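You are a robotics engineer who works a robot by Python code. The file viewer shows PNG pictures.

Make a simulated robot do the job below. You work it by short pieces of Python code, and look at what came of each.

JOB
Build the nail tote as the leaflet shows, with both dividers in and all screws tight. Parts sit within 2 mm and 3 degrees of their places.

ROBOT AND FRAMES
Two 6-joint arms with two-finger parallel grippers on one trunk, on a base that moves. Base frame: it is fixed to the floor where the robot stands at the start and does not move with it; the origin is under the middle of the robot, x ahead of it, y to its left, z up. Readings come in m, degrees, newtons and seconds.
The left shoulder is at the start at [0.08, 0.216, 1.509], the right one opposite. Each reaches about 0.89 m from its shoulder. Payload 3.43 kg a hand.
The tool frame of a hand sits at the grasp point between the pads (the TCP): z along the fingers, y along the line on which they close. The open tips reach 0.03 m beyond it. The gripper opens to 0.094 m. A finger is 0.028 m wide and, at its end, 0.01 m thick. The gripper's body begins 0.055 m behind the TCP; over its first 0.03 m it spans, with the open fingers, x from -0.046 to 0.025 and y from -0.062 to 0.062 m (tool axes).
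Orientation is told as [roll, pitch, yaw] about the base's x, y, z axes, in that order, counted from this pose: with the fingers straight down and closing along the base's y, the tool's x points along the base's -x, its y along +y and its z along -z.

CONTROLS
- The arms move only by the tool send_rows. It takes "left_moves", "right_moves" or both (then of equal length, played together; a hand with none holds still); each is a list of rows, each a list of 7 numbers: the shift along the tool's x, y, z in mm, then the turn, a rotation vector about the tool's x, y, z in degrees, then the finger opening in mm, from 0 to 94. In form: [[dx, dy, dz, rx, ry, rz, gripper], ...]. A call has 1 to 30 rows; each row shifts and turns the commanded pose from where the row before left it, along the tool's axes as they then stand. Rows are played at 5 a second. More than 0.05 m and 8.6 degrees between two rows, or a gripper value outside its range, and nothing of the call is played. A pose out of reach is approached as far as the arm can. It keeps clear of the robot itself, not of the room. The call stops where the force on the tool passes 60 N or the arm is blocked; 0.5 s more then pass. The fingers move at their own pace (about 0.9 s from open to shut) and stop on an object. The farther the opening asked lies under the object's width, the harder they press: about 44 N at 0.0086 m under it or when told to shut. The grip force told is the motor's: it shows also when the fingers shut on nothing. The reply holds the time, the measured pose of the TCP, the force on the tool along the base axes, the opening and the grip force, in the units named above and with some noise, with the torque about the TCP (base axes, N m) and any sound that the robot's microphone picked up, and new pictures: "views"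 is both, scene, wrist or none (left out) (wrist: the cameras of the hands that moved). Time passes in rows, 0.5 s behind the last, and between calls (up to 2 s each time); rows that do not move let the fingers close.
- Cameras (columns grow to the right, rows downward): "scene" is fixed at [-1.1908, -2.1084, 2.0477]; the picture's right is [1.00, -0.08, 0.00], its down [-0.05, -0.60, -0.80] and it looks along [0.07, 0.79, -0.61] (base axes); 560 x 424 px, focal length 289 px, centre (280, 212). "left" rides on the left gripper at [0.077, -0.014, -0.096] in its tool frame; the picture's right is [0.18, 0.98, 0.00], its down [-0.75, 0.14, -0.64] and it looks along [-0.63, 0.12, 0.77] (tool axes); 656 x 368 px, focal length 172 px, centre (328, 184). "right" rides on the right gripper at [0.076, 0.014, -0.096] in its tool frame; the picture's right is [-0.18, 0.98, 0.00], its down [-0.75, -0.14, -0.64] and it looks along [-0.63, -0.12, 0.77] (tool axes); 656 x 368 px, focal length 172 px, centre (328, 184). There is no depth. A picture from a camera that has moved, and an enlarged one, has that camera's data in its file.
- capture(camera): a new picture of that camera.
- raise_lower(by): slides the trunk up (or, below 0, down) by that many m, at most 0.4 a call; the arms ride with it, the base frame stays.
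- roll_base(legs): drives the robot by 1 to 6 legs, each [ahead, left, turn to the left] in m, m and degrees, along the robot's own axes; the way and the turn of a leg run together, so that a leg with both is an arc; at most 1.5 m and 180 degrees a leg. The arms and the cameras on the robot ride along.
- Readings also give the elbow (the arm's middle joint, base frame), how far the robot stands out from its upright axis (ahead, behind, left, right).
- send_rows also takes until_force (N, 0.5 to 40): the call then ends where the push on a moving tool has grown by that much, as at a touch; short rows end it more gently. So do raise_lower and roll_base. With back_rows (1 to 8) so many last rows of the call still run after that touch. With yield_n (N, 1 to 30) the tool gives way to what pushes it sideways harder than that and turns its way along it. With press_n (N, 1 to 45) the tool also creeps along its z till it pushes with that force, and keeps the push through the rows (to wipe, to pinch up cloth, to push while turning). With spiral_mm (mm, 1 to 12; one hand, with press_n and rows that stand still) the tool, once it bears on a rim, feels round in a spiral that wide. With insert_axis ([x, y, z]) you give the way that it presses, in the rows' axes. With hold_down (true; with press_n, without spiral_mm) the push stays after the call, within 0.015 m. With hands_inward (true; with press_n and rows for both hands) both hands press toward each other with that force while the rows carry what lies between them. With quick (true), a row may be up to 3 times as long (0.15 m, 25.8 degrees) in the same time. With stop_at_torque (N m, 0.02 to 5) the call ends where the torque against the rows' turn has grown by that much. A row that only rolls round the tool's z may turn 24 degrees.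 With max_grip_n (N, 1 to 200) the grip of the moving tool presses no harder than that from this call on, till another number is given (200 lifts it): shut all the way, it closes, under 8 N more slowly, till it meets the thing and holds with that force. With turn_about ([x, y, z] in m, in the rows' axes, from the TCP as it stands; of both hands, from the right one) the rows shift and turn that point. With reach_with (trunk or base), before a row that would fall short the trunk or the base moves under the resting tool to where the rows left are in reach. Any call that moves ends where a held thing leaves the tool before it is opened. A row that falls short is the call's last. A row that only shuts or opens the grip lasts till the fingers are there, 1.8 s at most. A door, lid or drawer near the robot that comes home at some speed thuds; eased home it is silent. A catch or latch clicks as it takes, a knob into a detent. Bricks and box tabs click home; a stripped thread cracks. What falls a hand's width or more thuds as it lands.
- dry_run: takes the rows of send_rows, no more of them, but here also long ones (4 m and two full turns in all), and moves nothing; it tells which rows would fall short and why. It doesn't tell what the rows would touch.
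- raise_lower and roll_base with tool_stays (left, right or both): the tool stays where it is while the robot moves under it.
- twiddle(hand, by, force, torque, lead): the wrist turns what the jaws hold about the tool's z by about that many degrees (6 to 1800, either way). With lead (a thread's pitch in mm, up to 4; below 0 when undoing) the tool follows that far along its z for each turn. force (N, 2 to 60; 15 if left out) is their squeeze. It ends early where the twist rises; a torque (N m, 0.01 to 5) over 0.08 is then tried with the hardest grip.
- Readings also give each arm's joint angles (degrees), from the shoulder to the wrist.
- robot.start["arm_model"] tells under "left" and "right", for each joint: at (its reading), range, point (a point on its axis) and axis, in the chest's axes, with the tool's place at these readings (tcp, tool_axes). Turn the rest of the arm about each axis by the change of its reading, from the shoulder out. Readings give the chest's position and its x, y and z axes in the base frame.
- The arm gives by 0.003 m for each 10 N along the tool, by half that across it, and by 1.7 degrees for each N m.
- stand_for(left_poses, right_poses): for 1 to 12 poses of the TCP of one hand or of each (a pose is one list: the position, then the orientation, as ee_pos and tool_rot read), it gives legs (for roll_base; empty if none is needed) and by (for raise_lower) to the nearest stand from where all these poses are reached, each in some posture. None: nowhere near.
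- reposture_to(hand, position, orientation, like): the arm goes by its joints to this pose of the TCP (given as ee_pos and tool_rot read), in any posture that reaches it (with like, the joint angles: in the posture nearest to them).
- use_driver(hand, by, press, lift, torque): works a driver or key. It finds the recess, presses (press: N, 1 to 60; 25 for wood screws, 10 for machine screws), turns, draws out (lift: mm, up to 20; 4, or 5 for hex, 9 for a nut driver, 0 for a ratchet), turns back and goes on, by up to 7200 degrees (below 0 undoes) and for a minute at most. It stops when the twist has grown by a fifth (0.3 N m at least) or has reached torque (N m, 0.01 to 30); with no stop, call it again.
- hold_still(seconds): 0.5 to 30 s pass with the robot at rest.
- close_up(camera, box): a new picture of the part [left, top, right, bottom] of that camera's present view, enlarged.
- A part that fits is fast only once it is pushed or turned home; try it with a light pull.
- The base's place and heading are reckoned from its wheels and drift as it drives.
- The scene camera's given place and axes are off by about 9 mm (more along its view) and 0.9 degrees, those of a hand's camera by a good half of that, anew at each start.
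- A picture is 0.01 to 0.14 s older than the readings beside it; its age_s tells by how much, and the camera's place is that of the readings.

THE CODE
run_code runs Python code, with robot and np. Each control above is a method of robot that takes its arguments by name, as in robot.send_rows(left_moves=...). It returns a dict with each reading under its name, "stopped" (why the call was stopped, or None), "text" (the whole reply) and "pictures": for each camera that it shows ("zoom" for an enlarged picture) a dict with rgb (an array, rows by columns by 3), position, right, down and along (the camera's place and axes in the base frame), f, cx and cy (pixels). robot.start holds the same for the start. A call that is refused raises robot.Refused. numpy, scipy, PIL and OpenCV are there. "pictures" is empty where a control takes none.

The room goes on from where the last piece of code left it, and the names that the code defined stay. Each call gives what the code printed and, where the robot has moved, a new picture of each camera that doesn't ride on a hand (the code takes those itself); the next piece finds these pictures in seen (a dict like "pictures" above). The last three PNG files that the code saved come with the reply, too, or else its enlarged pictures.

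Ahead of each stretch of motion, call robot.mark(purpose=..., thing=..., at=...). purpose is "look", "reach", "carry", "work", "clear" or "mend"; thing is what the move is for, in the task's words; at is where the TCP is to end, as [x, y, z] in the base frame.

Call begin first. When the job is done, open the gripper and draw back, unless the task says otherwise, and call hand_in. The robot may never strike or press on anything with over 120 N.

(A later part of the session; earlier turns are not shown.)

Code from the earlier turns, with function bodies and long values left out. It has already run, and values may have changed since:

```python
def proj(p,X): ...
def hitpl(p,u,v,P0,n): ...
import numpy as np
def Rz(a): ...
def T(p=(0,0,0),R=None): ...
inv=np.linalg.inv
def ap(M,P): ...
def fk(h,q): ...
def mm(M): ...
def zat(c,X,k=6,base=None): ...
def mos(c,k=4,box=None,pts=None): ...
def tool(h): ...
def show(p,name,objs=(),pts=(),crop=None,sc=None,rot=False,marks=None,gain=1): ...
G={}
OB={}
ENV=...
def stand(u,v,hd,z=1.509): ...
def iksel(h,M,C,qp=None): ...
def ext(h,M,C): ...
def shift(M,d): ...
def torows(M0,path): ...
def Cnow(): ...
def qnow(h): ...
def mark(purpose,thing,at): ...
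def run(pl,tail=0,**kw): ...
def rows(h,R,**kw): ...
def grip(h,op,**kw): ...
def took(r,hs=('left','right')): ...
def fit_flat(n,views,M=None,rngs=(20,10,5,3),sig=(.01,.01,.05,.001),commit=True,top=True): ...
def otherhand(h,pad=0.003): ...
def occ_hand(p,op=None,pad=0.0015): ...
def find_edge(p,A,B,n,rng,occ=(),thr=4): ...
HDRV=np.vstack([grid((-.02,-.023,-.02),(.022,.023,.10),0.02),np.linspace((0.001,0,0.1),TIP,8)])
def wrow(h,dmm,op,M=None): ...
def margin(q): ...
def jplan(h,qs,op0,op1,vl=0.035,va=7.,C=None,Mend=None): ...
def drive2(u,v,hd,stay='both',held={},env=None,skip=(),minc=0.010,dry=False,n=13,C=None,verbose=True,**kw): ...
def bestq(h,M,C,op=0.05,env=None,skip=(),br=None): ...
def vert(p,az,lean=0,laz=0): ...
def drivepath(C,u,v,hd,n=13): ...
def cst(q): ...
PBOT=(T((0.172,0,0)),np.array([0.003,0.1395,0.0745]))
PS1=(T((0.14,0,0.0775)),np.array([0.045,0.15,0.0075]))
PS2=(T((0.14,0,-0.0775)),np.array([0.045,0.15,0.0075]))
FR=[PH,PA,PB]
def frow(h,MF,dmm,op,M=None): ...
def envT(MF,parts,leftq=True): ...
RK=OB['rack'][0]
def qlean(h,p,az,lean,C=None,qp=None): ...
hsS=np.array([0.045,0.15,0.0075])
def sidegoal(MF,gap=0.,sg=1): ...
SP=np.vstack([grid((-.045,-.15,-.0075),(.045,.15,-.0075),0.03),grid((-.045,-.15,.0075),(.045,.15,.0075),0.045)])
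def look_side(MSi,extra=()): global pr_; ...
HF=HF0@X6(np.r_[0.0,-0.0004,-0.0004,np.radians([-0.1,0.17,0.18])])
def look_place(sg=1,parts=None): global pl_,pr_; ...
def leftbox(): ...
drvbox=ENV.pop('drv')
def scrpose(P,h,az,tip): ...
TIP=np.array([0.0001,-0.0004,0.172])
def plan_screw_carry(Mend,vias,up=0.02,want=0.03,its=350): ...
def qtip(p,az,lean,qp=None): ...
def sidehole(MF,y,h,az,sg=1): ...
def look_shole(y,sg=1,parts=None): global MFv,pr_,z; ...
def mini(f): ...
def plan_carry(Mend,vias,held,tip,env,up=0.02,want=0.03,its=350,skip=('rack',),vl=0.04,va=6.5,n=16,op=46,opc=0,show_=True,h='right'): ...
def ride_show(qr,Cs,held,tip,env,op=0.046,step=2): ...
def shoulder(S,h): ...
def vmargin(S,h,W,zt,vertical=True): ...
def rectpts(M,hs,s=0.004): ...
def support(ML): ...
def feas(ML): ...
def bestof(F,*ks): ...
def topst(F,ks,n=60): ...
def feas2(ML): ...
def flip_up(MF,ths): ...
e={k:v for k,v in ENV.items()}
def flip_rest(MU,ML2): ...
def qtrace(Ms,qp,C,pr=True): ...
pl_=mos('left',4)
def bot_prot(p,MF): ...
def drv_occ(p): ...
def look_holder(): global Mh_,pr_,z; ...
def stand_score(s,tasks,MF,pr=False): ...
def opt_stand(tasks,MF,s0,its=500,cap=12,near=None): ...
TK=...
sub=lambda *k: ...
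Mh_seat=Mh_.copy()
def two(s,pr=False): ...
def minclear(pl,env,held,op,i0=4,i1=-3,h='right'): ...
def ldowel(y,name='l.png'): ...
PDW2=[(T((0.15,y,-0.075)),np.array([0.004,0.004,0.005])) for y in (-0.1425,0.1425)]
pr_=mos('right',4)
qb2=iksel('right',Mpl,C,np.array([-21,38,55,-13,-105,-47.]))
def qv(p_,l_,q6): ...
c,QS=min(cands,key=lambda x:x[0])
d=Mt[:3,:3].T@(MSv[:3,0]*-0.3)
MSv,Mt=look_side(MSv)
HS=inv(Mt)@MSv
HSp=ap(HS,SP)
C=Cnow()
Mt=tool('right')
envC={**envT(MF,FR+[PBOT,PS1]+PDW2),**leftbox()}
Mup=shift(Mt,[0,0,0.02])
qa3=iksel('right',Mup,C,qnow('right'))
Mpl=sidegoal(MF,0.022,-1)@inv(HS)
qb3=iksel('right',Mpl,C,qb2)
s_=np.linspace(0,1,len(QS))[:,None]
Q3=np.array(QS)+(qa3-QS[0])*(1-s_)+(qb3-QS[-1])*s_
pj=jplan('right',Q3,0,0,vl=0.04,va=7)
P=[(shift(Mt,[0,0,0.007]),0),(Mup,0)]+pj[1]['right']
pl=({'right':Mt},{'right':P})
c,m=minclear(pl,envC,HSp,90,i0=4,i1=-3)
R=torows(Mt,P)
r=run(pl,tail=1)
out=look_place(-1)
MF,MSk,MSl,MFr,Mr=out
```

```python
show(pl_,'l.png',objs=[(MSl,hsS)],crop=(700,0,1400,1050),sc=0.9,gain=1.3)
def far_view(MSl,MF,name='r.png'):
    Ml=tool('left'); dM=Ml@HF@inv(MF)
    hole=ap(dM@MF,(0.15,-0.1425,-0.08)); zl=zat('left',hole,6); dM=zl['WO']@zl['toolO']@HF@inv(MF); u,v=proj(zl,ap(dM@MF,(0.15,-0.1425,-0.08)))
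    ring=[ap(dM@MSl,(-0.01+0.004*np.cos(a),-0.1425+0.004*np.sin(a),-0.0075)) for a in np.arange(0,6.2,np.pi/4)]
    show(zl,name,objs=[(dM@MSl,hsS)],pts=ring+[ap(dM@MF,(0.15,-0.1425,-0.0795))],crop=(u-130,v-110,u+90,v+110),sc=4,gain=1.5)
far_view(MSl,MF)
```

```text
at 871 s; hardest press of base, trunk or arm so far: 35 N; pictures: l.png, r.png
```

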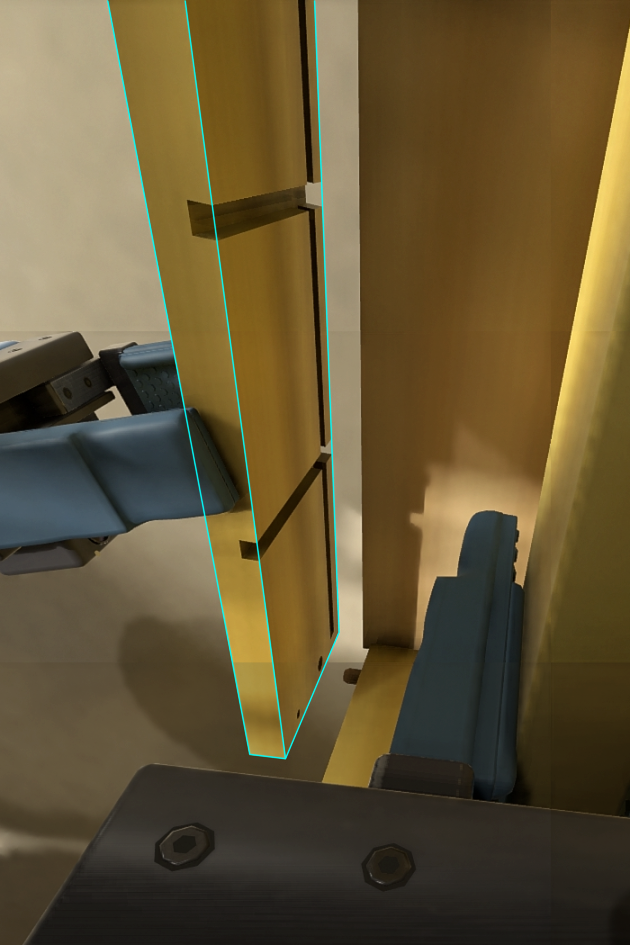

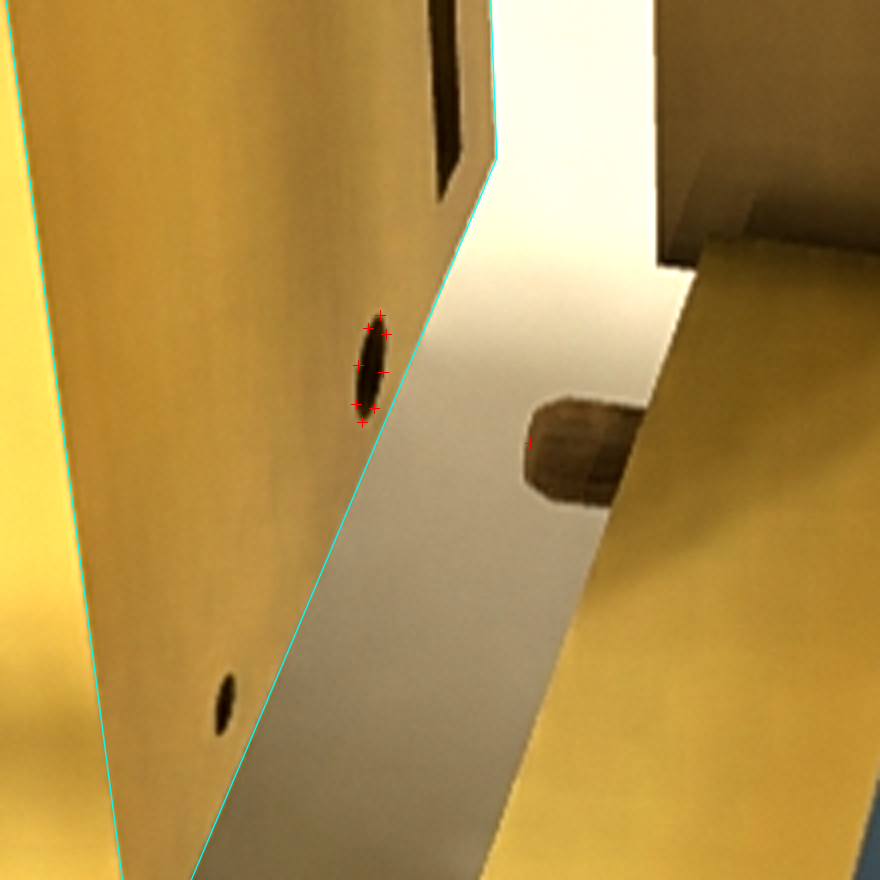

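```python
Mgo=sidegoal(MF,0.0125,-1)@inv(MSl)@Mr
R=torows(Mr,[(Mgo,0),(Mgo,0)]); print(np.round(R,2))
rows('right',R)
out=look_place(-1); MF,MSk,MSl,MFr,Mr=out
show(pl_,'l.png',objs=[(MSl,hsS)],crop=(700,0,1400,1050),sc=0.9,gain=1.3); far_view(MSl,MF)
```

```text
[[-5.6   1.62  7.41  0.22  0.15 -0.42  0.  ]
 [ 0.    0.    0.    0.   -0.   -0.    0.  ]]
t 872.0 stopped: None | chest z 1.4903
   right tcp [ 435.9  926.4 1003.3] F [ 0.2 -0.2 -3.1] Tq [ 0.03 -0.01 -0.03] w 89.7 g 43.7 q [ -22.   40.   49.  -13. -102.  -46.]
kin   [[-1.4, -1.6, -12.1], [-0.2, -1.6, -14.2]] tilt [ 0.43 -0.08  0.24]
fit n 425 median px 0.10 inliers 0.99
  delta [-0.92  0.8  -0.17 -0.16 -0.07 -0.19] sd [0.11 0.03 0.03 0.01 0.02 0.04] 
left  [[-0.0, -0.8, -12.3], [0.3, -0.8, -13.7]]
fit n 155 median px 0.28 inliers 0.94
  delta [-0.59  1.93 -0.5   0.24 -0.6  -0.14] sd [0.04 0.14 0.05 0.07 0.07 0.05] 
right [[-1.3, -3.5, -12.6], [-0.8, -3.5, -15.9]]
at 872 s; hardest press of base, trunk or arm so far: 35 N; pictures: scene, l.png, r.png
```

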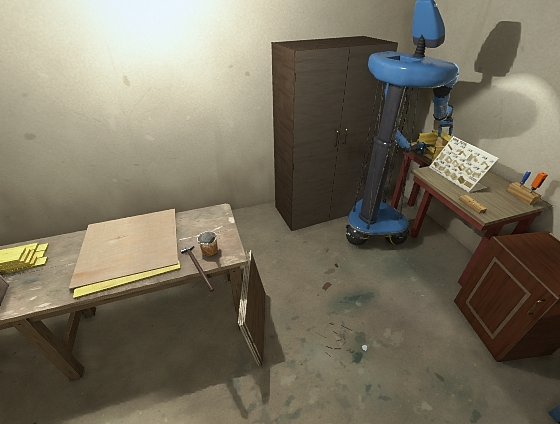

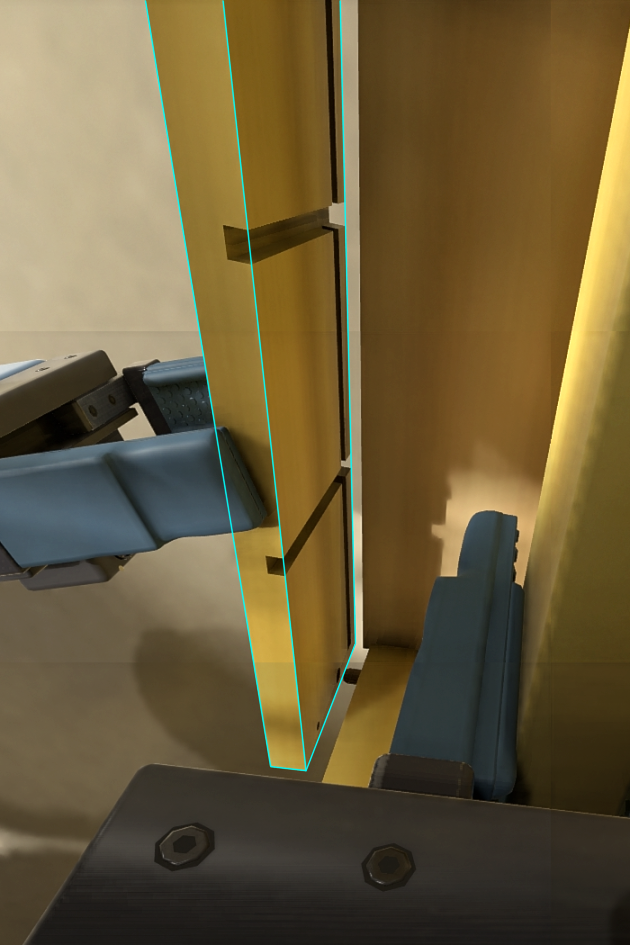

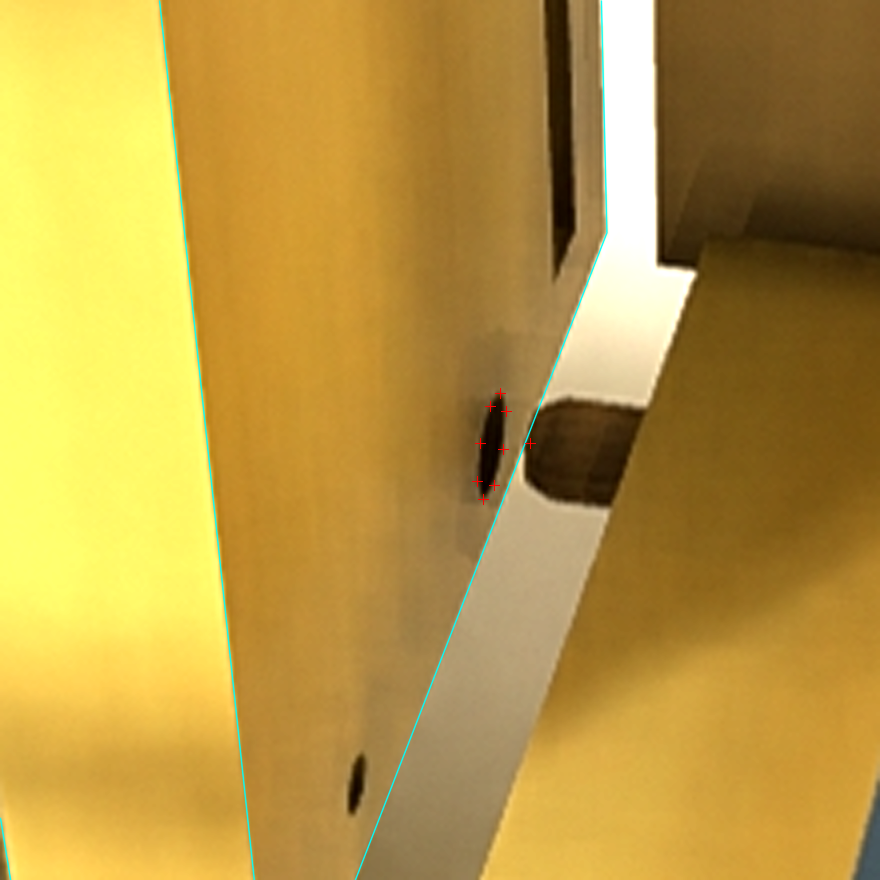

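```python
mark('work','press the back side onto its dowels',Mr[:3,3]-np.array([0,0,0.013]))
R=[frow('right',MF,[0,0.4,2],0)]+[frow('right',MF,[0,0,2],0) for _ in range(7)]
r=rows('right',R,until_force=14)
out=look_place(-1); MF,MSk,MSl,MFr,Mr=out
show(pl_,'l.png',objs=[(MSl,hsS)],crop=(700,0,1400,1050),sc=0.9,gain=1.3); far_view(MSl,MF)
```

```text
t 874.2 stopped: stopped in row 8 (right hand): the force on the tool changed by as much as was asked; the commanded pose now lies on the row's line, as far along as the tool got | chest z 1.4902
   right tcp [437.8 926.1 993.8] F [ 1.2  2.6 -0.9] Tq [ 0.14 -0.05 -0.11] w 89.7 g 43.5 q [ -22.   40.   47.  -13. -101.  -46.]
   > stopped in row 8 (right hand): the force on the tool changed by as much as was asked; the commanded pose now lies on the row's line, as far along as the tool got
kin   [[0.2, -1.7, -2.6], [1.4, -1.8, -4.4]] tilt [0.36 0.16 0.24]
fit n 318 median px 0.12 inliers 0.95
  delta [ 0.71  1.63  0.6  -0.2  -0.11 -0.27] sd [0.11 0.04 0.03 0.02 0.02 0.04] 
left  [[0.2, -0.1, -3.7], [0.0, -0.1, -4.5]]
fit n 165 median px 0.43 inliers 0.98
  delta [ 0.8  -0.13  0.63 -0.43  0.53 -0.44] sd [0.03 0.13 0.04 0.07 0.07 0.05] 
right [[1.2, 0.1, -2.9], [0.2, 0.1, -2.6]]
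at 874 s; hardest press of base, trunk or arm so far: 35 N; pictures: scene, l.png, r.png
```

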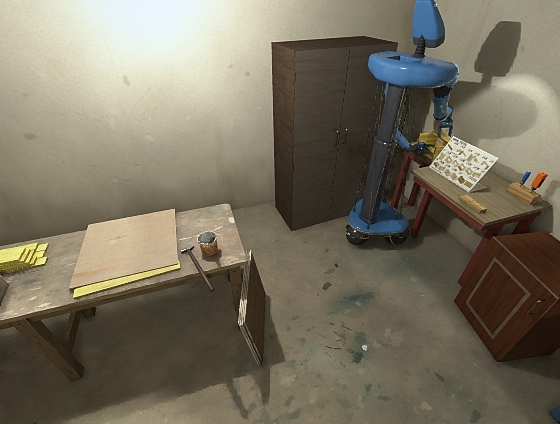

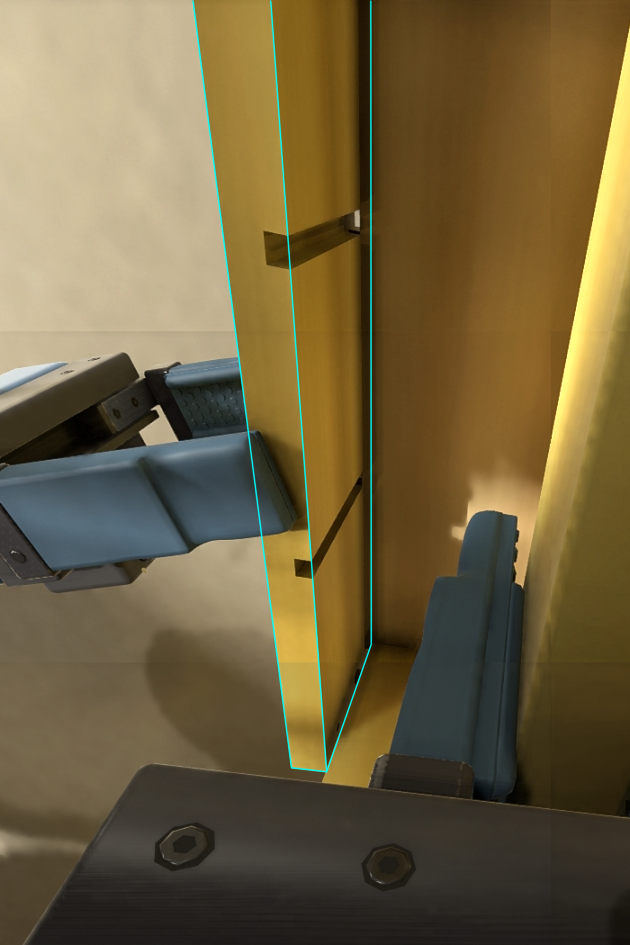

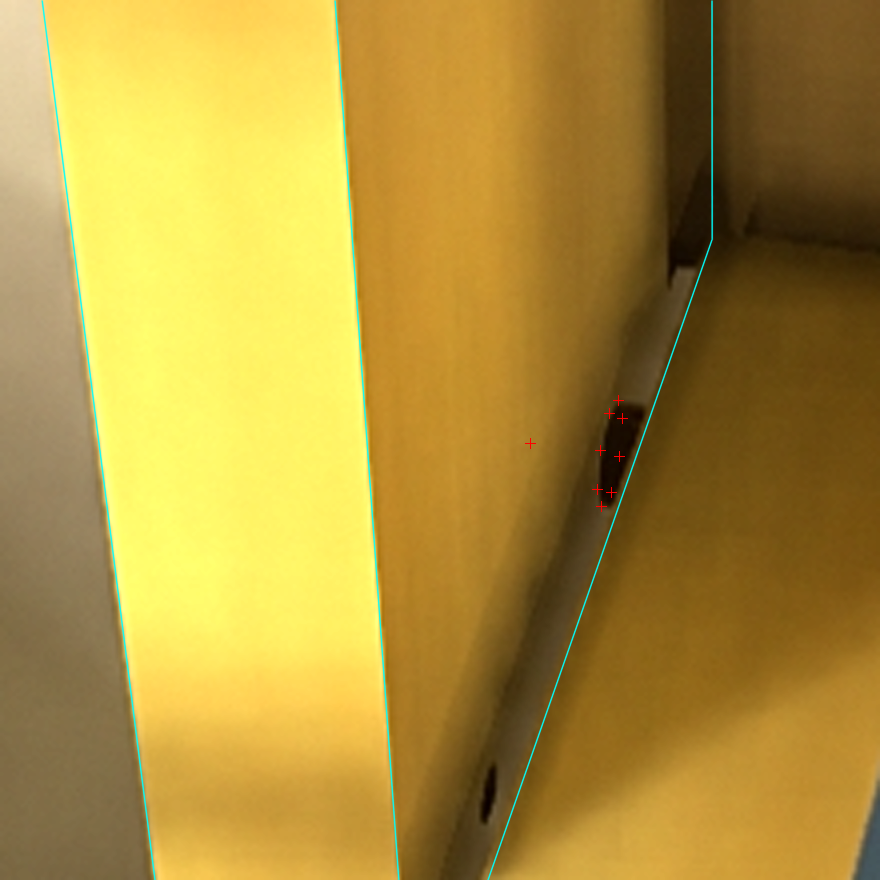

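```python
ax=(Mr[:3,:3].T@MF[:3,2]); print(ax)
z0=tool('right')[2,3]
r=rows('right',[[0,0,0,0,0,0,0]]*12,press_n=36,insert_axis=[float(a) for a in ax]); print('moved',(z0-tool('right')[2,3])*1000)
took(r,['left'])
out=look_place(-1); MF,MSk,MSl,MFr,Mr=out
show(pl_,'l.png',objs=[(MSl,hsS)],crop=(700,0,1400,1050),sc=0.9,gain=1.3); far_view(MSl,MF)
```

```text
[-0.318   0.0074  0.948 ]
t 876.9 stopped: None | chest z 1.4912
   right tcp [437.6 925.5 990.6] F [-6.7 -3.1 33.3] Tq [-0.3   0.16  0.02] w 89.7 g 43.6 q [-22.  42.  43. -14. -99. -45.]
moved 3.1463101495345924
t 876.9 stopped: None | chest z 1.4912
   left tcp [309.3 929.9 885.5] F [  7.8   1.5 -10.3] Tq [-0.17 -0.15 -0.58] w 22.0 g 44.4 q [-39.   3.  44.  22.  45.  74.]
kin   [[0.7, -0.6, 2.0], [1.0, -0.7, -2.9]] tilt [0.99 0.12 0.07]
fit n 339 median px 0.27 inliers 0.92
  delta [ 0.67  0.1   0.71 -0.7   0.97  0.52] sd [0.15 0.04 0.04 0.02 0.02 0.05] 
left  [[-1.2, -0.7, -0.6], [1.8, -0.7, -2.1]]
fit n 167 median px 0.43 inliers 0.98
  delta [ 0.63  0.48 -0.32 -0.51  0.44 -0.36] sd [0.03 0.13 0.04 0.07 0.06 0.05] 
right [[1.5, 0.5, 2.2], [0.1, 0.4, -0.2]]
at 877 s; hardest press of base, trunk or arm so far: 35 N; pictures: scene, l.png, r.png
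```

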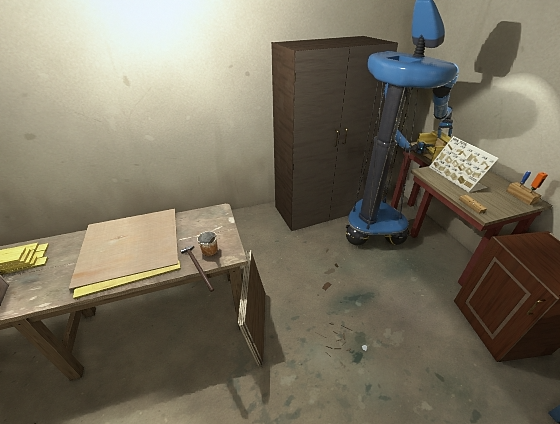

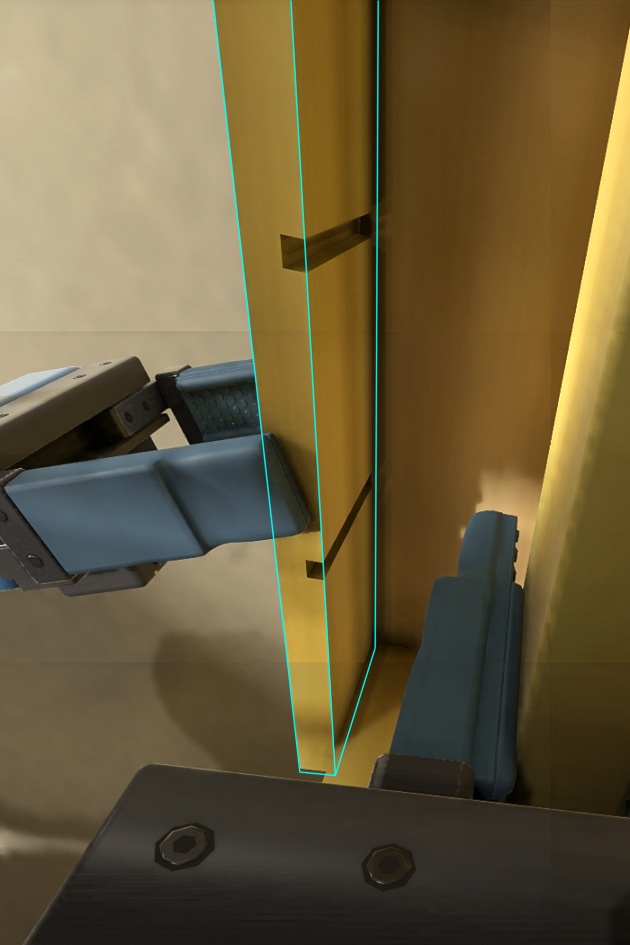

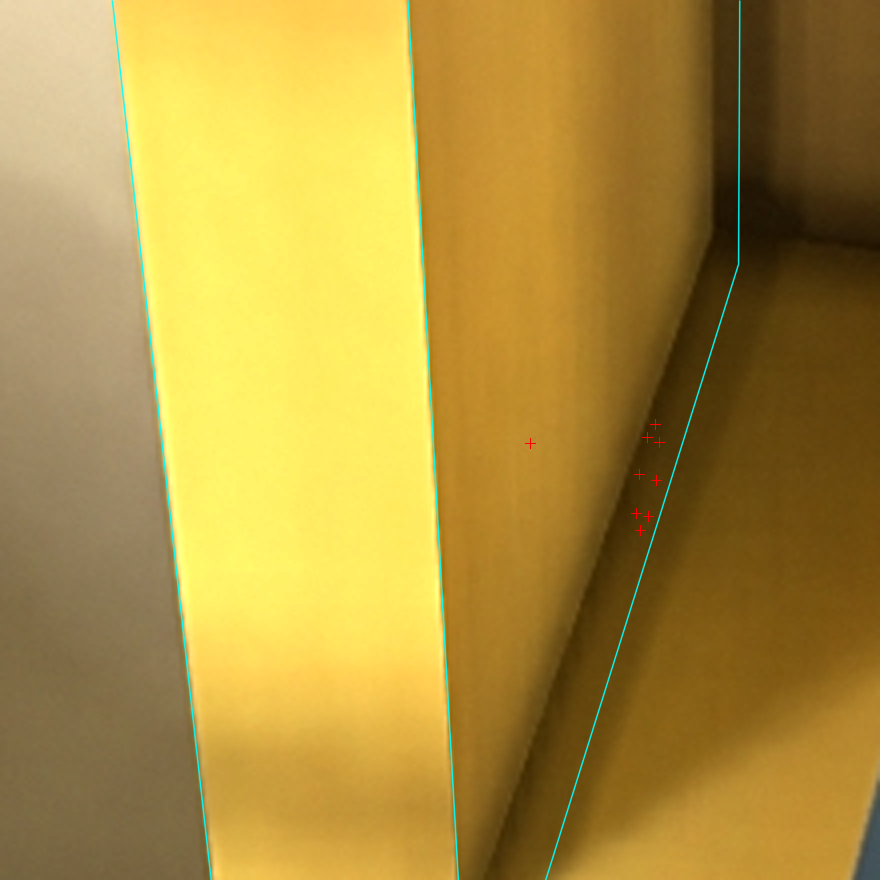

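```python
def edge_z(p,MF,zl,ys,x=0.095,rng=12):
    out=[]
    for y0 in ys:
        A=ap(MF,(x,y0-0.012,zl));B=ap(MF,(x,y0+0.012,zl))
        try:
            uv=np.array(find_edge(p,A,B,10,rng,occ=p['occ']))
            P=[ap(inv(MF),hitpl(p,a,b,A,MF[:3,0]))[2] for a,b in uv[:,:2]]
            out.append(round(float((abs(np.median(P))-abs(zl))*1000),2))
        except Exception as ex: out.append(None)
    return out
def side_gaps():
    global pl_
    pl_=mos('left',4); pl_['occ']=occ_hand(pl_)+otherhand('right'); MF=pl_['WO']@pl_['toolO']@HF
    ys=(0.11,0.085,0.065,0.02,-0.07,-0.1,-0.12)
    print('y',ys)
    for zl in (-0.085,-0.07,0.07,0.085): print(zl,edge_z(pl_,MF,zl,ys))
side_gaps()
```

```text
y (0.11, 0.085, 0.065, 0.02, -0.07, -0.1, -0.12)
numpy/_core/fromnumeric.py:3860: RuntimeWarning: Mean of empty slice.
  return _methods._mean(a, axis=axis, dtype=dtype,
numpy/_core/_methods.py:144: RuntimeWarning: invalid value encountered in scalar divide
  ret = ret.dtype.type(ret / rcount)
-0.085 [nan, 0.38, 0.36, 0.29, 0.13, 0.11, 0.06]
-0.07 [nan, 0.41, 0.39, 0.32, 0.12, 0.05, 0.02]
0.07 [-0.29, -0.3, -0.27, -0.29, nan, nan, nan]
0.085 [-0.3, -0.33, -0.36, -0.35, -0.41, nan, nan]
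at 877 s; hardest press of base, trunk or arm so far: 35 N; pictures: 4969_zoom.png, 4970_zoom.png, 4971_zoom.png
```

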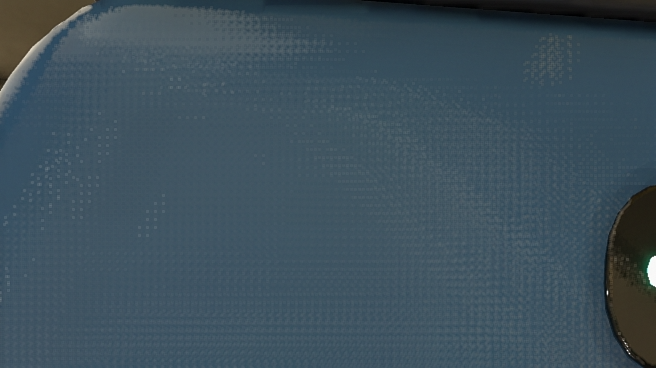

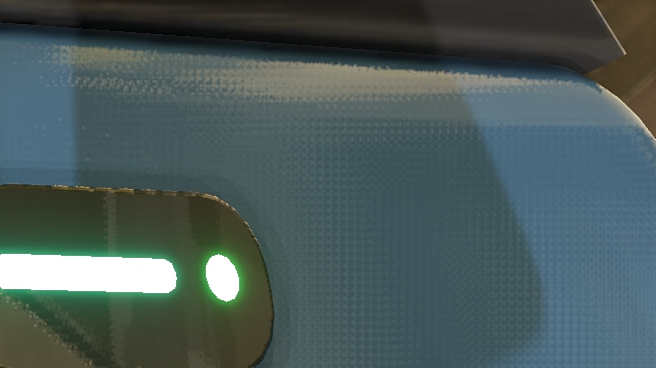

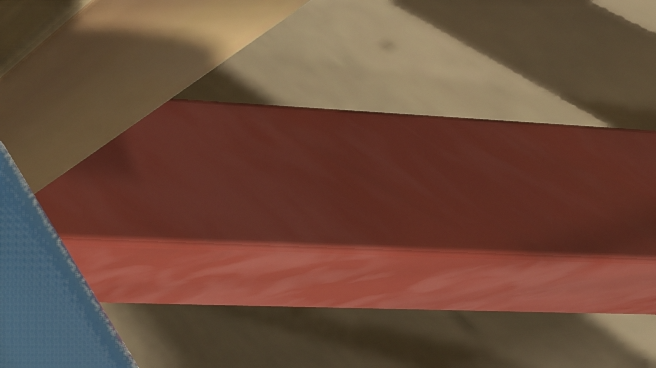

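```python
MF=tool('left')@HF; print(mm(MF))
Mseat=G['drv_seat2']
TK.update(drv=(Mseat[:3,3],(0,0.078)),drvp=(Mseat[:3,3]+[-0.075,0,0],(0.018,)),sn=(ap(MF,(0.115,0.1425,-0.085)),(0.21,0.168)),sf=(ap(MF,(0.115,-0.1425,-0.085)),(0.21,0.168)),rs=(ap(RK,(0,-0.015,0.0255)),(0.168,0.2)))
def opt3(tasks,zt,s0,its=500,cap=9,near=None,MF_=None):
    rng=np.random.default_rng(0); s=np.array(s0,float); MF_=MF if MF_ is None else MF_
    f=lambda s:min(cap,stand_score([*s,zt],tasks,MF_))-(0 if near is None else 6*np.linalg.norm((s-np.array(near))*[1,1,0.005]))
    b=f(s)
    for i in range(its):
        c=s+rng.normal(size=3)*[0.02,0.02,4]*(0.1+0.9*(1-i/its)); v=f(c)
        if v>b: s,b=c,v
    stand_score([*s,zt],tasks,MF_,True); return s
for zt in (1.491,1.507):
    a=opt3(sub('drv','drvp'),zt,(-0.15,0.585,13)); b=opt3(sub('sn','rs'),zt,(-0.2,0.84,-25),near=(-0.16,0.75,-5)); c=opt3(sub('sf','rs'),zt,(-0.14,0.86,0)); d=opt3(sub('sf'),zt,(-0.14,0.8,10),near=(-0.16,0.7,10))
```

```text
[ 294.98  931.91  885.65 -178.91   18.38    0.22]
[-0.129  0.542  0.268  1.491] {'left': 5.9, 'body': 6.2, 'drv': 5.9, 'drvp': 15.6}
[ -0.223   0.823 -23.329   1.491] {'left': 11.0, 'body': 36.7, 'sn': 7.7, 'rs': 8.5}
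[-0.162  0.881  1.59   1.491] {'left': 10.1, 'body': 11.6, 'sf': 7.7, 'rs': 8.3}
[-0.15   0.828  7.615  1.491] {'left': 12.1, 'body': 7.8, 'sf': 7.7}
[-0.123  0.561  1.166  1.507] {'left': 2.5, 'body': 2.6, 'drv': 2.8, 'drvp': 18.6}
[ -0.21    0.811 -24.191   1.507] {'left': 10.2, 'body': 42.2, 'sn': 8.4, 'rs': 9.4}
[-0.132  0.897 -5.898  1.507] {'left': 10.1, 'body': 11.0, 'sf': 8.3, 'rs': 11.7}
[-0.141  0.888 -2.555  1.507] {'left': 8.4, 'body': 13.0, 'sf': 8.4}
at 877 s; hardest press of base, trunk or arm so far: 35 N; pictures: none, as the robot has not moved
```

```python
a=opt3(sub('drv','drvp'),1.491,(-0.15,0.585,13),cap=5,near=(-0.155,0.75,12)); S2=tuple(np.round(a,3)); print(S2)
C=Cnow(); C2=stand(*S2,C[2,3]); Cs=drivepath(C,*S2)
TOTE=FR+[PBOT,PS1,PS2]
envW={**envT(MF,TOTE),**leftbox()}; envW['easel']=e['easel']
qr=qlean('right',(0.43,0.115,1.115),180,25,C=C2,qp=np.array([40,20,100,0,-100,-30.])); print(np.round(qr),margin(qr))
ride_show(qr,Cs,None,(0,0,0.03),envW,op=0.064)
```

```text
[-0.133  0.557  3.265  1.491] {'left': 6.6, 'body': 5.1, 'drv': 5.3, 'drvp': 15.9}
(np.float64(-0.133), np.float64(0.557), np.float64(3.265))
[ 29.  19. 104.   0. -98. -28.] 17.209329469775668
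[0.4753 0.5046 1.0878] (0.0841, ('cam', 'leaf')) (0.2833, ('fore', 'cam'))
[0.4737 0.4385 1.0878] (0.0837, ('cam', 'leaf')) (0.3152, ('upper', 'upper'))
[0.4705 0.3724 1.0878] (0.0833, ('cam', 'leaf')) (0.3152, ('upper', 'upper'))
[0.4656 0.3064 1.0878] (0.083, ('cam', 'leaf')) (0.3152, ('upper', 'upper'))
[0.4592 0.2405 1.0878] (0.0932, ('fing', 'blue')) (0.3152, ('upper', 'upper'))
[0.4511 0.1749 1.0878] (0.0688, ('fing', 'drv')) (0.3152, ('upper', 'upper'))
[0.4414 0.1094 1.0878] (0.0609, ('fing', 'drv')) (0.3152, ('upper', 'upper'))
at 877 s; hardest press of base, trunk or arm so far: 35 N; pictures: none, as the robot has not moved
```

```python
qr=qlean('right',(0.412,0.11,1.10),180,24,C=C2,qp=np.array([40,20,100,0,-100,-30.])); print(np.round(qr),margin(qr))
ride_show(qr,Cs,None,(0,0,0.03),envW,op=0.064,step=3)
mark('clear','back side',tool('right')[:3,3]+np.array([0,0,0.03]))
rows('right',[frow('right',MF,[0,0,-9],0),frow('right',MF,[0,0,-7],0),[0,0,0,0,0,0,94]])
Mride=C@fk('right',qr)[3]
pl=plan_carry(Mride,[qlean('right',(0.46,0.72,1.10),180,22,qp=qr)],None,(0,0,0.03),envW,up=0.024,want=0.05,its=250,skip=(),vl=0.046,va=8,op=94,opc=94,n=16,show_=True)
```

```text
[ 31.  16. 105.   0. -97. -30.] 17.68596004310899
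[0.4576 0.4969 1.0726] (0.0704, ('cam', 'leaf')) (0.2814, ('fore', 'cam'))
[0.4544 0.3983 1.0726] (0.0706, ('cam', 'leaf')) (0.3152, ('upper', 'upper'))
[0.4475 0.3    1.0726] (0.0716, ('cam', 'leaf')) (0.3152, ('upper', 'upper'))
[0.437  0.2019 1.0726] (0.0698, ('fing', 'drv')) (0.3152, ('upper', 'upper'))
[0.4228 0.1044 1.0726] (0.0547, ('fing', 'drv')) (0.3152, ('upper', 'upper'))
t 878.1 stopped: None | chest z 1.4905
   right tcp [436.2 923.3 991.4] F [0.2 0.1 0.9] Tq [-0.02 -0.01  0.01] w 93.8 g 0.1 q [ -22.   40.   48.  -13. -100.  -46.]
[ -22.   39.   53.  -14. -105.  -47.] [ 31.  16. 106.   0. -98. -30.]
vpath cost 0.639 ends 0.012 0.071
right 15 rows; margin 3.1 (7, array([  -6.,   21.,   94.,  -13., -112.,  -27.])) max step 8 ext 0.649 clear (0.0019, ('fing', 't5'), 0) end q [ 31.  16. 106.   0. -98. -30.]
[0.434 0.914 0.971] lean 19 12.9 (0.0019, ('fing', 't5'))
[0.434 0.914 0.987] lean 19 9.9 (0.012, ('fing', 't5'))
[0.437 0.905 0.991] lean 18 8.9 (0.0146, ('fing', 't5'))
[0.44  0.884 1.   ] lean 16 7.1 (0.0208, ('fing', 't5'))
[0.441 0.862 1.01 ] lean 15 5.5 (0.029, ('fing', 't5'))
[0.44  0.836 1.021] lean 14 4.1 (0.0385, ('fing', 't5'))
[0.44  0.807 1.032] lean 13 3.2 (0.0487, ('fing', 't5'))
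[0.44  0.773 1.042] lean 12 3.1 (0.0592, ('fing', 't5'))
[0.445 0.732 1.05 ] lean 13 4.0 (0.0674, ('fing', 't5'))
[0.451 0.69  1.056] lean 14 5.8 (0.0752, ('fing', 't5'))
[0.457 0.648 1.061] lean 16 8.1 (0.0827, ('cam', 'leaf'))
[0.461 0.605 1.064] lean 18 10.6 (0.0798, ('cam', 'leaf'))
[0.462 0.562 1.068] lean 20 13.2 (0.0763, ('cam', 'leaf'))
[0.461 0.519 1.072] lean 23 15.9 (0.0728, ('cam', 'leaf'))
[0.459 0.497 1.074] lean 24 17.3 (0.0713, ('cam', 'leaf'))
15 every row is in reach
at 878 s; hardest press of base, trunk or arm so far: 35 N; pictures: scene
```

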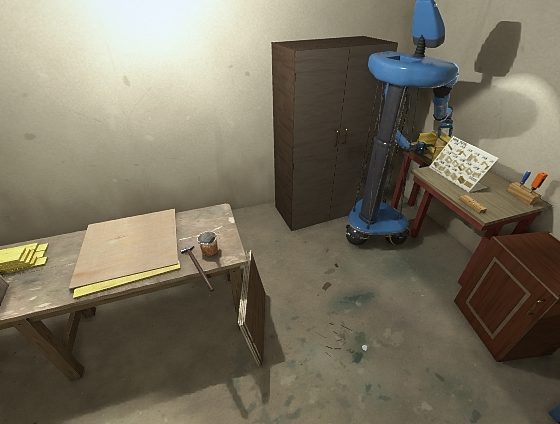

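```python
P=pl[1]['right']; N=len(P); P=[(M_,float(94-30*np.clip((i-5)/6,0,1))) for i,(M_,_) in enumerate(P)]
mark('reach','driver',Mseat[:3,3])
r=run((pl[0],{'right':P}),tail=1); assert not r['stopped']
r=drive2(*S2,stay='left',env=ENV); print(r['stopped'],[l for l in r['text'].split('\n') if 'reach' in l])
print(mm(tool('left')@HF))
pr_=mos('right',4); dH0=Mh_seat@inv(OB['holder'][0]); pr_['occ']=occ_hand(pr_)+[(dH0@ENV['blue'][0],ENV['blue'][1]),(dH0@drvbox[0],drvbox[1])]
Mh_=fit_flat('holder',[pr_],M=Mh_seat,commit=False,rngs=(14,8,5,3))
Md_=Mh_@inv(Mh_seat)@Mseat; print(mm(Md_))
show(pr_,'l.png',objs=[(Mh_,OB['holder'][1]),(Md_@T((0,0,0.026)),np.array([0.0225,0.0225,0.08]))])
```

```text
t 881.7 stopped: None | chest z 1.4905
   right tcp [ 446.6  502.4 1099.1] F [ 0.2  0.5 -0.2] Tq [ 0.    0.02 -0.01] w 63.9 g 0.1 q [ 31.  16. 106.   1. -97. -30.]
drive leg [-0.019 -0.307] -8.5 worst (0.0234, ('cable', 'b1'), np.float64(0.58)) margin (np.float64(6.9), 'left', np.float64(0.0), array([-39.,   2.,  45.,  23.,  45.,  73.])) ext 0.658 apart (0.2799, ('cam', 'fore')) {'left': array([ 45.,   3.,  44., -68.,  68., 133.]), 'right': array([ 31.,  16., 106.,   1., -97., -30.])}
t 888.2 stopped: None | chest z 1.4897
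   left tcp [306.7 934.7 885.1] F [-2.8 -2.1 -4.3] Tq [ 0.03 -0.05 -0.14] w 22.0 g 44.3 q [ 45.   3.  44. -69.  68. 133.]
   right tcp [ 412.2  116.6 1098.3] F [-0.1  0.4  0.1] Tq [-0.01  0.01  0.02] w 63.9 g 0.2 q [ 31.  16. 106.   1. -97. -30.]
   base now [-133.2   559.87 1489.7    -0.      0.04    3.58]
None []
[292.38 936.72 885.25 179.02 -18.54  -0.33]
fit n 96 median px 0.08 inliers 1.00
holder [489.17 145.52 834.84   0.     0.    -2.43] moved [-0.19  5.93  0.11 -1.04] sd [0.05 0.03 0.04 0.08]
[ 487.43  102.04  975.6    -2.92 -179.84    0.1 ]
at 888 s; hardest press of base, trunk or arm so far: 35 N; pictures: scene, l.png
```

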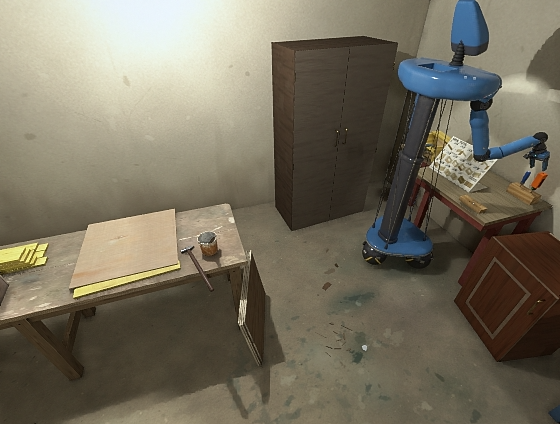

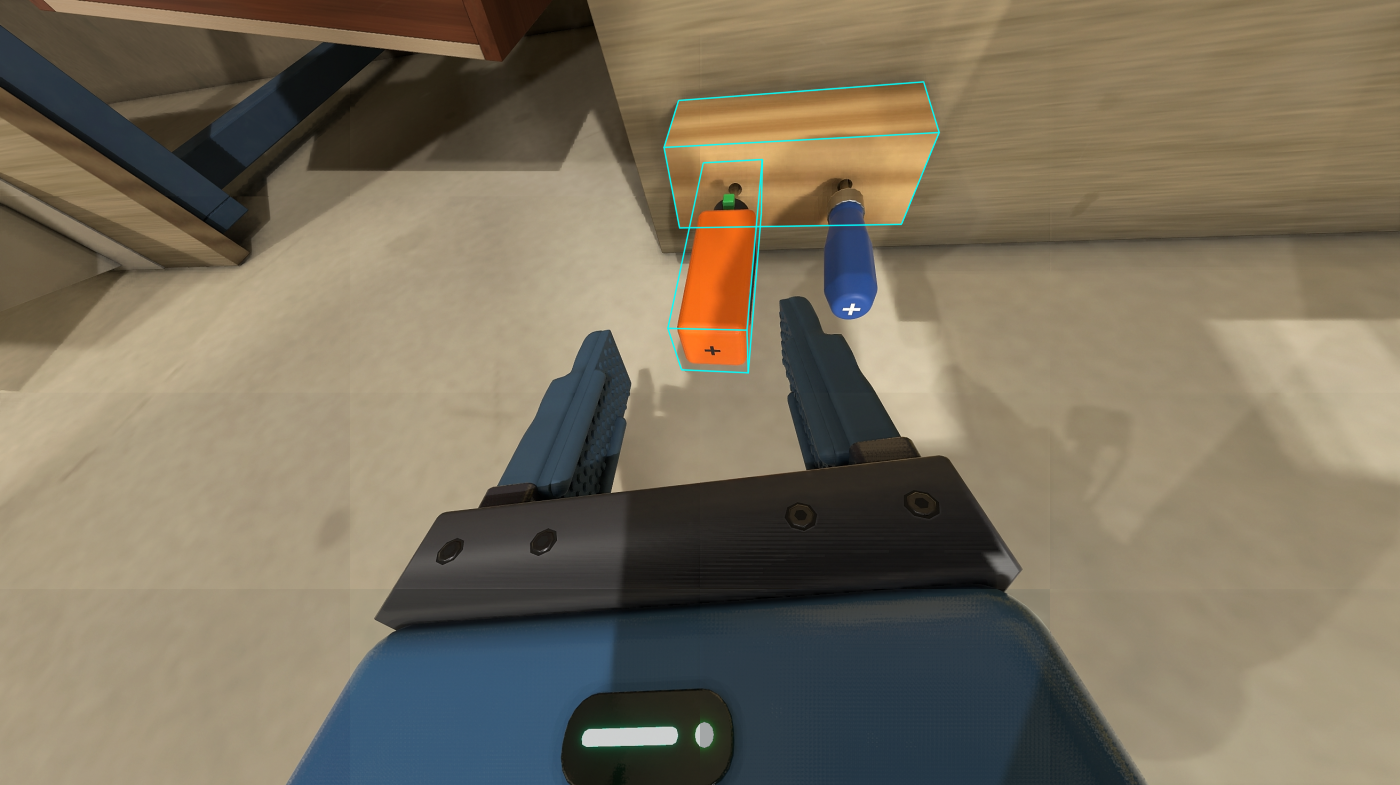

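```python
C=Cnow(); azd=np.degrees(np.arctan2(Md_[1,0],Md_[0,0]))
Mgd=vert((Md_[0,3],Md_[1,3],0.9765),azd); print(azd,ext('right',Mgd,C))
dH=Mh_@inv(OB['holder'][0])
eH=dict(ENV); eH['blue']=(dH@ENV['blue'][0],ENV['blue'][1]); eH['holder']=(Mh_,OB['holder'][1]); eH['drv']=(T((Md_[0,3],Md_[1,3],0.95),Rz(azd)),np.array([0.02,0.023,0.08]))
qa=qnow('right'); Mab=shift(Mgd,[0,0,0.088]); qb=iksel('right',Mab,C,qa)
qm=qlean('right',(0.462,0.106,1.088),azd,10,qp=qa)
pj=jplan('right',[qa,qm,qb],64,64,vl=0.035,va=6.5)
P=pj[1]['right'][:-1]+[(shift(Mgd,[0,0,h]),64) for h in (0.08,0.05,0.025,0.014)]
pl=(pj[0],{'right':P}); c,m=minclear(pl,eH,None,None,i0=0,i1=None)
assert c>0.003 and m>2
r=run(pl,tail=1)
t=None
pr_=mos('right',4); pr_['occ']=drv_occ(pr_)+[eH['blue']]; Mt=pr_['WO']@pr_['toolO']
Mh_=fit_flat('holder',[pr_],M=Mh_,commit=False,rngs=(10,6,4,3))
Md_=Mh_@inv(Mh_seat)@Mseat; print('seat in tool',mm(inv(Mt)@Md_))
show(pr_,'l.png',objs=[(Mh_,OB['holder'][1])],crop=(800,200,1900,1100),sc=0.9)
```

```text
178.1368212157164 0.6593086693852136
[45, 34, 27, 16, 9, 9, 9, 9] margin 11.3
t 890.5 stopped: None | chest z 1.4897
   right tcp [485.4 101.  991.3] F [ 0.6 -0.2  0.1] Tq [-0.02 -0.03 -0.01] w 63.9 g 0.0 q [ 29.  41.  48.  -0. -88. -23.]
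fit n 71 median px 0.07 inliers 1.00
holder [488.76 143.2  836.73   0.     0.    -2.39] moved [-0.41 -2.31  0.04  1.89] sd [0.02 0.03 0.02 0.07]
seat in tool [-1.66 -1.16 13.85 -0.23  0.39 -0.24]
at 890 s; hardest press of base, trunk or arm so far: 35 N; pictures: scene, l.png
```

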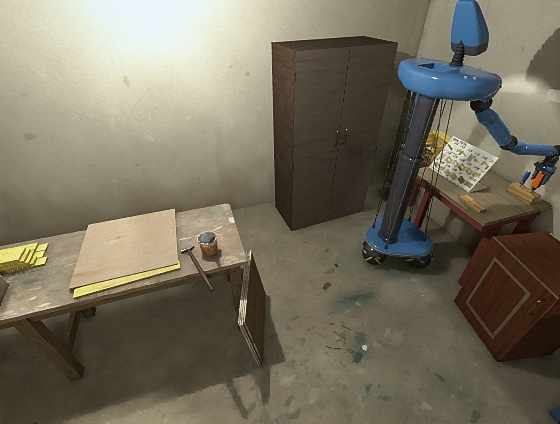

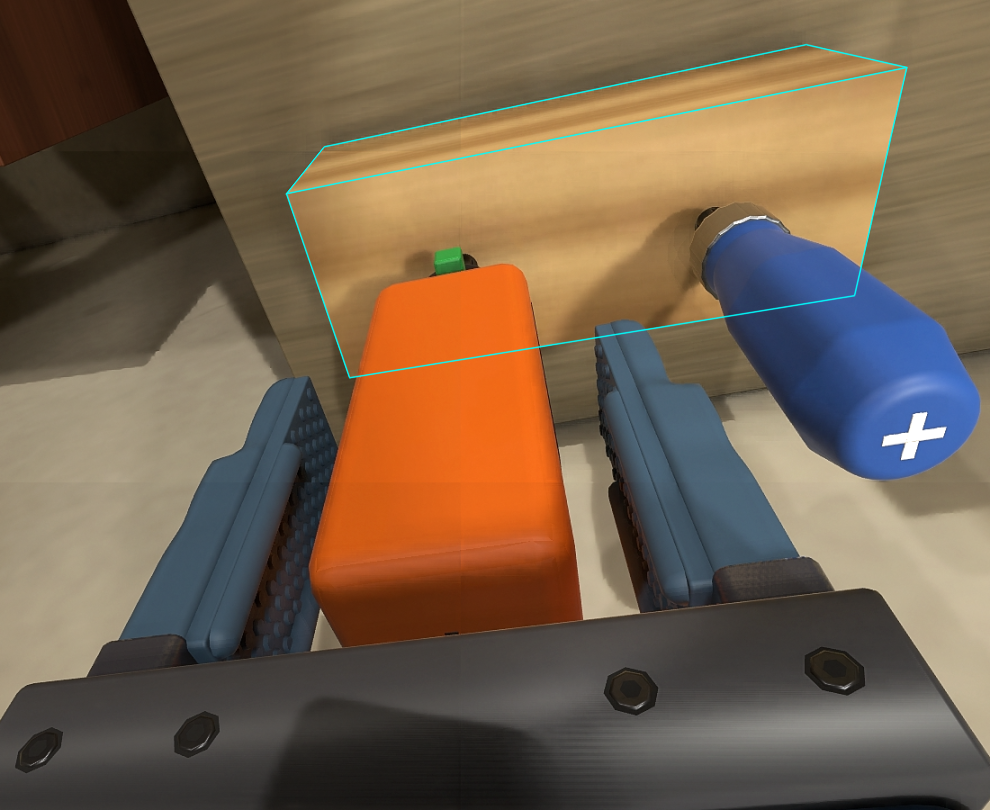

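```python
rows('right',[[-1.2,-0.9,8,0,0,0,64],[0,0,6.3,0,0,0,64],[0,0,0,0,0,0,64]])
mark('work','grip the driver',tool('right')[:3,3])
r=grip('right',0)
Mseat2=tool('right').copy(); Mh_seat2=Mh_.copy()
ENV.pop('drv',None)
mark('carry','driver out of its holder',tool('right')[:3,3]+np.array([0,0,0.08]))
r=rows('right',[wrow('right',[0,0,h],0) for h in (6,14,20,22,16)]+[[0,0,0,0,0,0,0]])
Mt=tool('right'); z=zat('right',ap(Mt,TIP),6); Mz=z['WO']@z['toolO']; u,v=proj(z,ap(Mz,TIP))
show(z,'r.png',pts=[ap(Mz,TIP)],crop=(u-90,v-75,u+90,v+75),sc=5,gain=1.2)
```

```text
t 891.2 stopped: None | chest z 1.4897
   right tcp [488.2 100.3 975.7] F [ 0.7 -0.7  0.7] Tq [-0.03 -0.   -0.03] w 63.9 g 0.2 q [ 29.  42.  43.  -0. -85. -23.]
t 892.5 stopped: None | chest z 1.4897
   right tcp [488.3 100.8 976.6] F [ 0.2  0.3 -0.7] Tq [-0.02 -0.01  0.  ] w 46.2 g 44.0 q [ 29.  42.  42.   0. -85. -23.]
t 893.9 stopped: None | chest z 1.4897
   right tcp [ 487.6  101.3 1056. ] F [-0.8 -0.2 -3.9] Tq [0.01 0.01 0.02] w 46.2 g 44.2 q [  29.   41.   60.    0. -100.  -23.]
at 894 s; hardest press of base, trunk or arm so far: 35 N; pictures: scene, r.png
```

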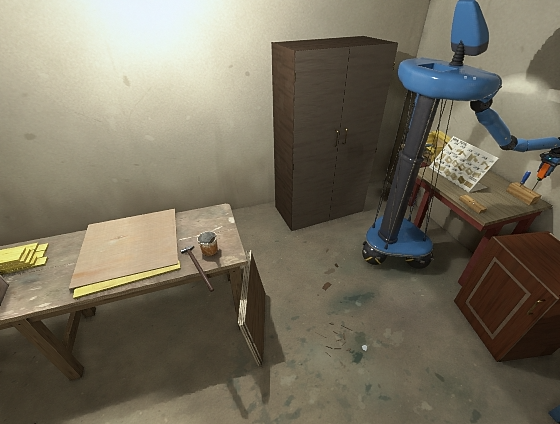

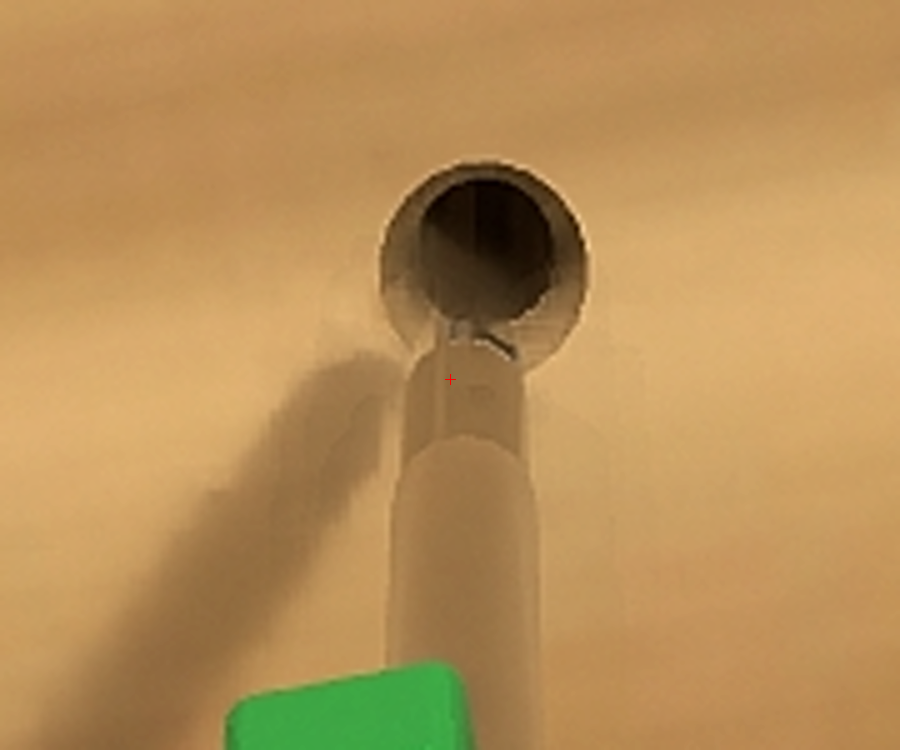

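```python
TIP=np.array([0.0025,0.0003,0.172]); STIP=np.array([0.0032,0.0004,0.200])
C=Cnow(); MF=tool('left')@HF
TK.update(sn=(ap(MF,(0.115,0.1425,-0.085)),(0.21,0.168)),sf=(ap(MF,(0.115,-0.1425,-0.085)),(0.21,0.168)))
SN=tuple(np.round(opt3(sub('sn','rs'),C[2,3],(-0.223,0.823,-23),cap=7,near=(-0.15,0.72,0)),3)); CN_=stand(*SN,C[2,3])
SC3=ap(RK,(0.015,-0.015,0.0255))
Mrk=scrpose(SC3,0.028,175,TIP); qr=bestq('right',Mrk,CN_,0.046,ENV,br=-1); print(qr); qr=qr[0]
Cs=drivepath(C,*SN); envW={**envT(MF,TOTE),**leftbox()}; envW['easel']=e['easel']; envW['blue']=eH['blue']
ride_show(qr,Cs,HDRV,TIP,envW,step=1)
drive2(*SN,stay='left',dry=True,env=ENV)
```

```text
[ -0.254   0.81  -15.126   1.49 ] {'left': 11.9, 'body': 41.2, 'sn': 7.5, 'rs': 7.0}
(array([  37.6038,   28.6896,   78.0916,   -0.    , -106.7811,  -47.7298]), 8.218858036378919, (0.161, ('fing', 'rack')))
[0.3891 0.0579 0.869 ] (0.0677, ('held', 'holder')) (0.3152, ('upper', 'upper'))
[0.3622 0.063  0.869 ] (0.069, ('held', 'b1')) (0.3152, ('upper', 'upper'))
[0.3354 0.0689 0.869 ] (0.069, ('held', 'b1')) (0.3152, ('upper', 'upper'))
[0.3088 0.0755 0.869 ] (0.069, ('held', 'b1')) (0.3152, ('upper', 'upper'))
[0.2823 0.0829 0.869 ] (0.069, ('held', 'b1')) (0.3152, ('upper', 'upper'))
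[0.2561 0.0909 0.869 ] (0.069, ('held', 'b1')) (0.3152, ('upper', 'upper'))
[0.2301 0.0997 0.869 ] (0.069, ('held', 'b1')) (0.3152, ('upper', 'upper'))
[0.2043 0.1092 0.869 ] (0.069, ('held', 'b1')) (0.3152, ('upper', 'upper'))
[0.1788 0.1193 0.869 ] (0.069, ('held', 'b1')) (0.3152, ('upper', 'upper'))
[0.1536 0.1302 0.869 ] (0.0561, ('held', 'rack')) (0.3152, ('upper', 'upper'))
[0.1287 0.1417 0.869 ] (0.0338, ('held', 'rack')) (0.3152, ('upper', 'upper'))
[0.1041 0.1539 0.869 ] (0.0193, ('held', 'rack')) (0.3152, ('upper', 'upper'))
[0.0799 0.1668 0.869 ] (0.019, ('held', 'rack')) (0.3152, ('upper', 'upper'))
drive leg [-0.146  0.237] -18.7 worst (0.0234, ('body', 'b2'), 'left', np.float64(0.0)) margin (np.float64(16.4), 'left', np.float64(0.92), array([ 13.,  -4.,  52., -17.,  43., 102.])) ext 0.658 apart (0.3152, ('upper', 'upper')) {'left': array([ 10.,  -3.,  51., -10.,  42.,  97.]), 'right': array([  29.,   41.,   60.,    0., -100.,  -23.])}
at 894 s; hardest press of base, trunk or arm so far: 35 N; pictures: none, as the robot has not moved
```

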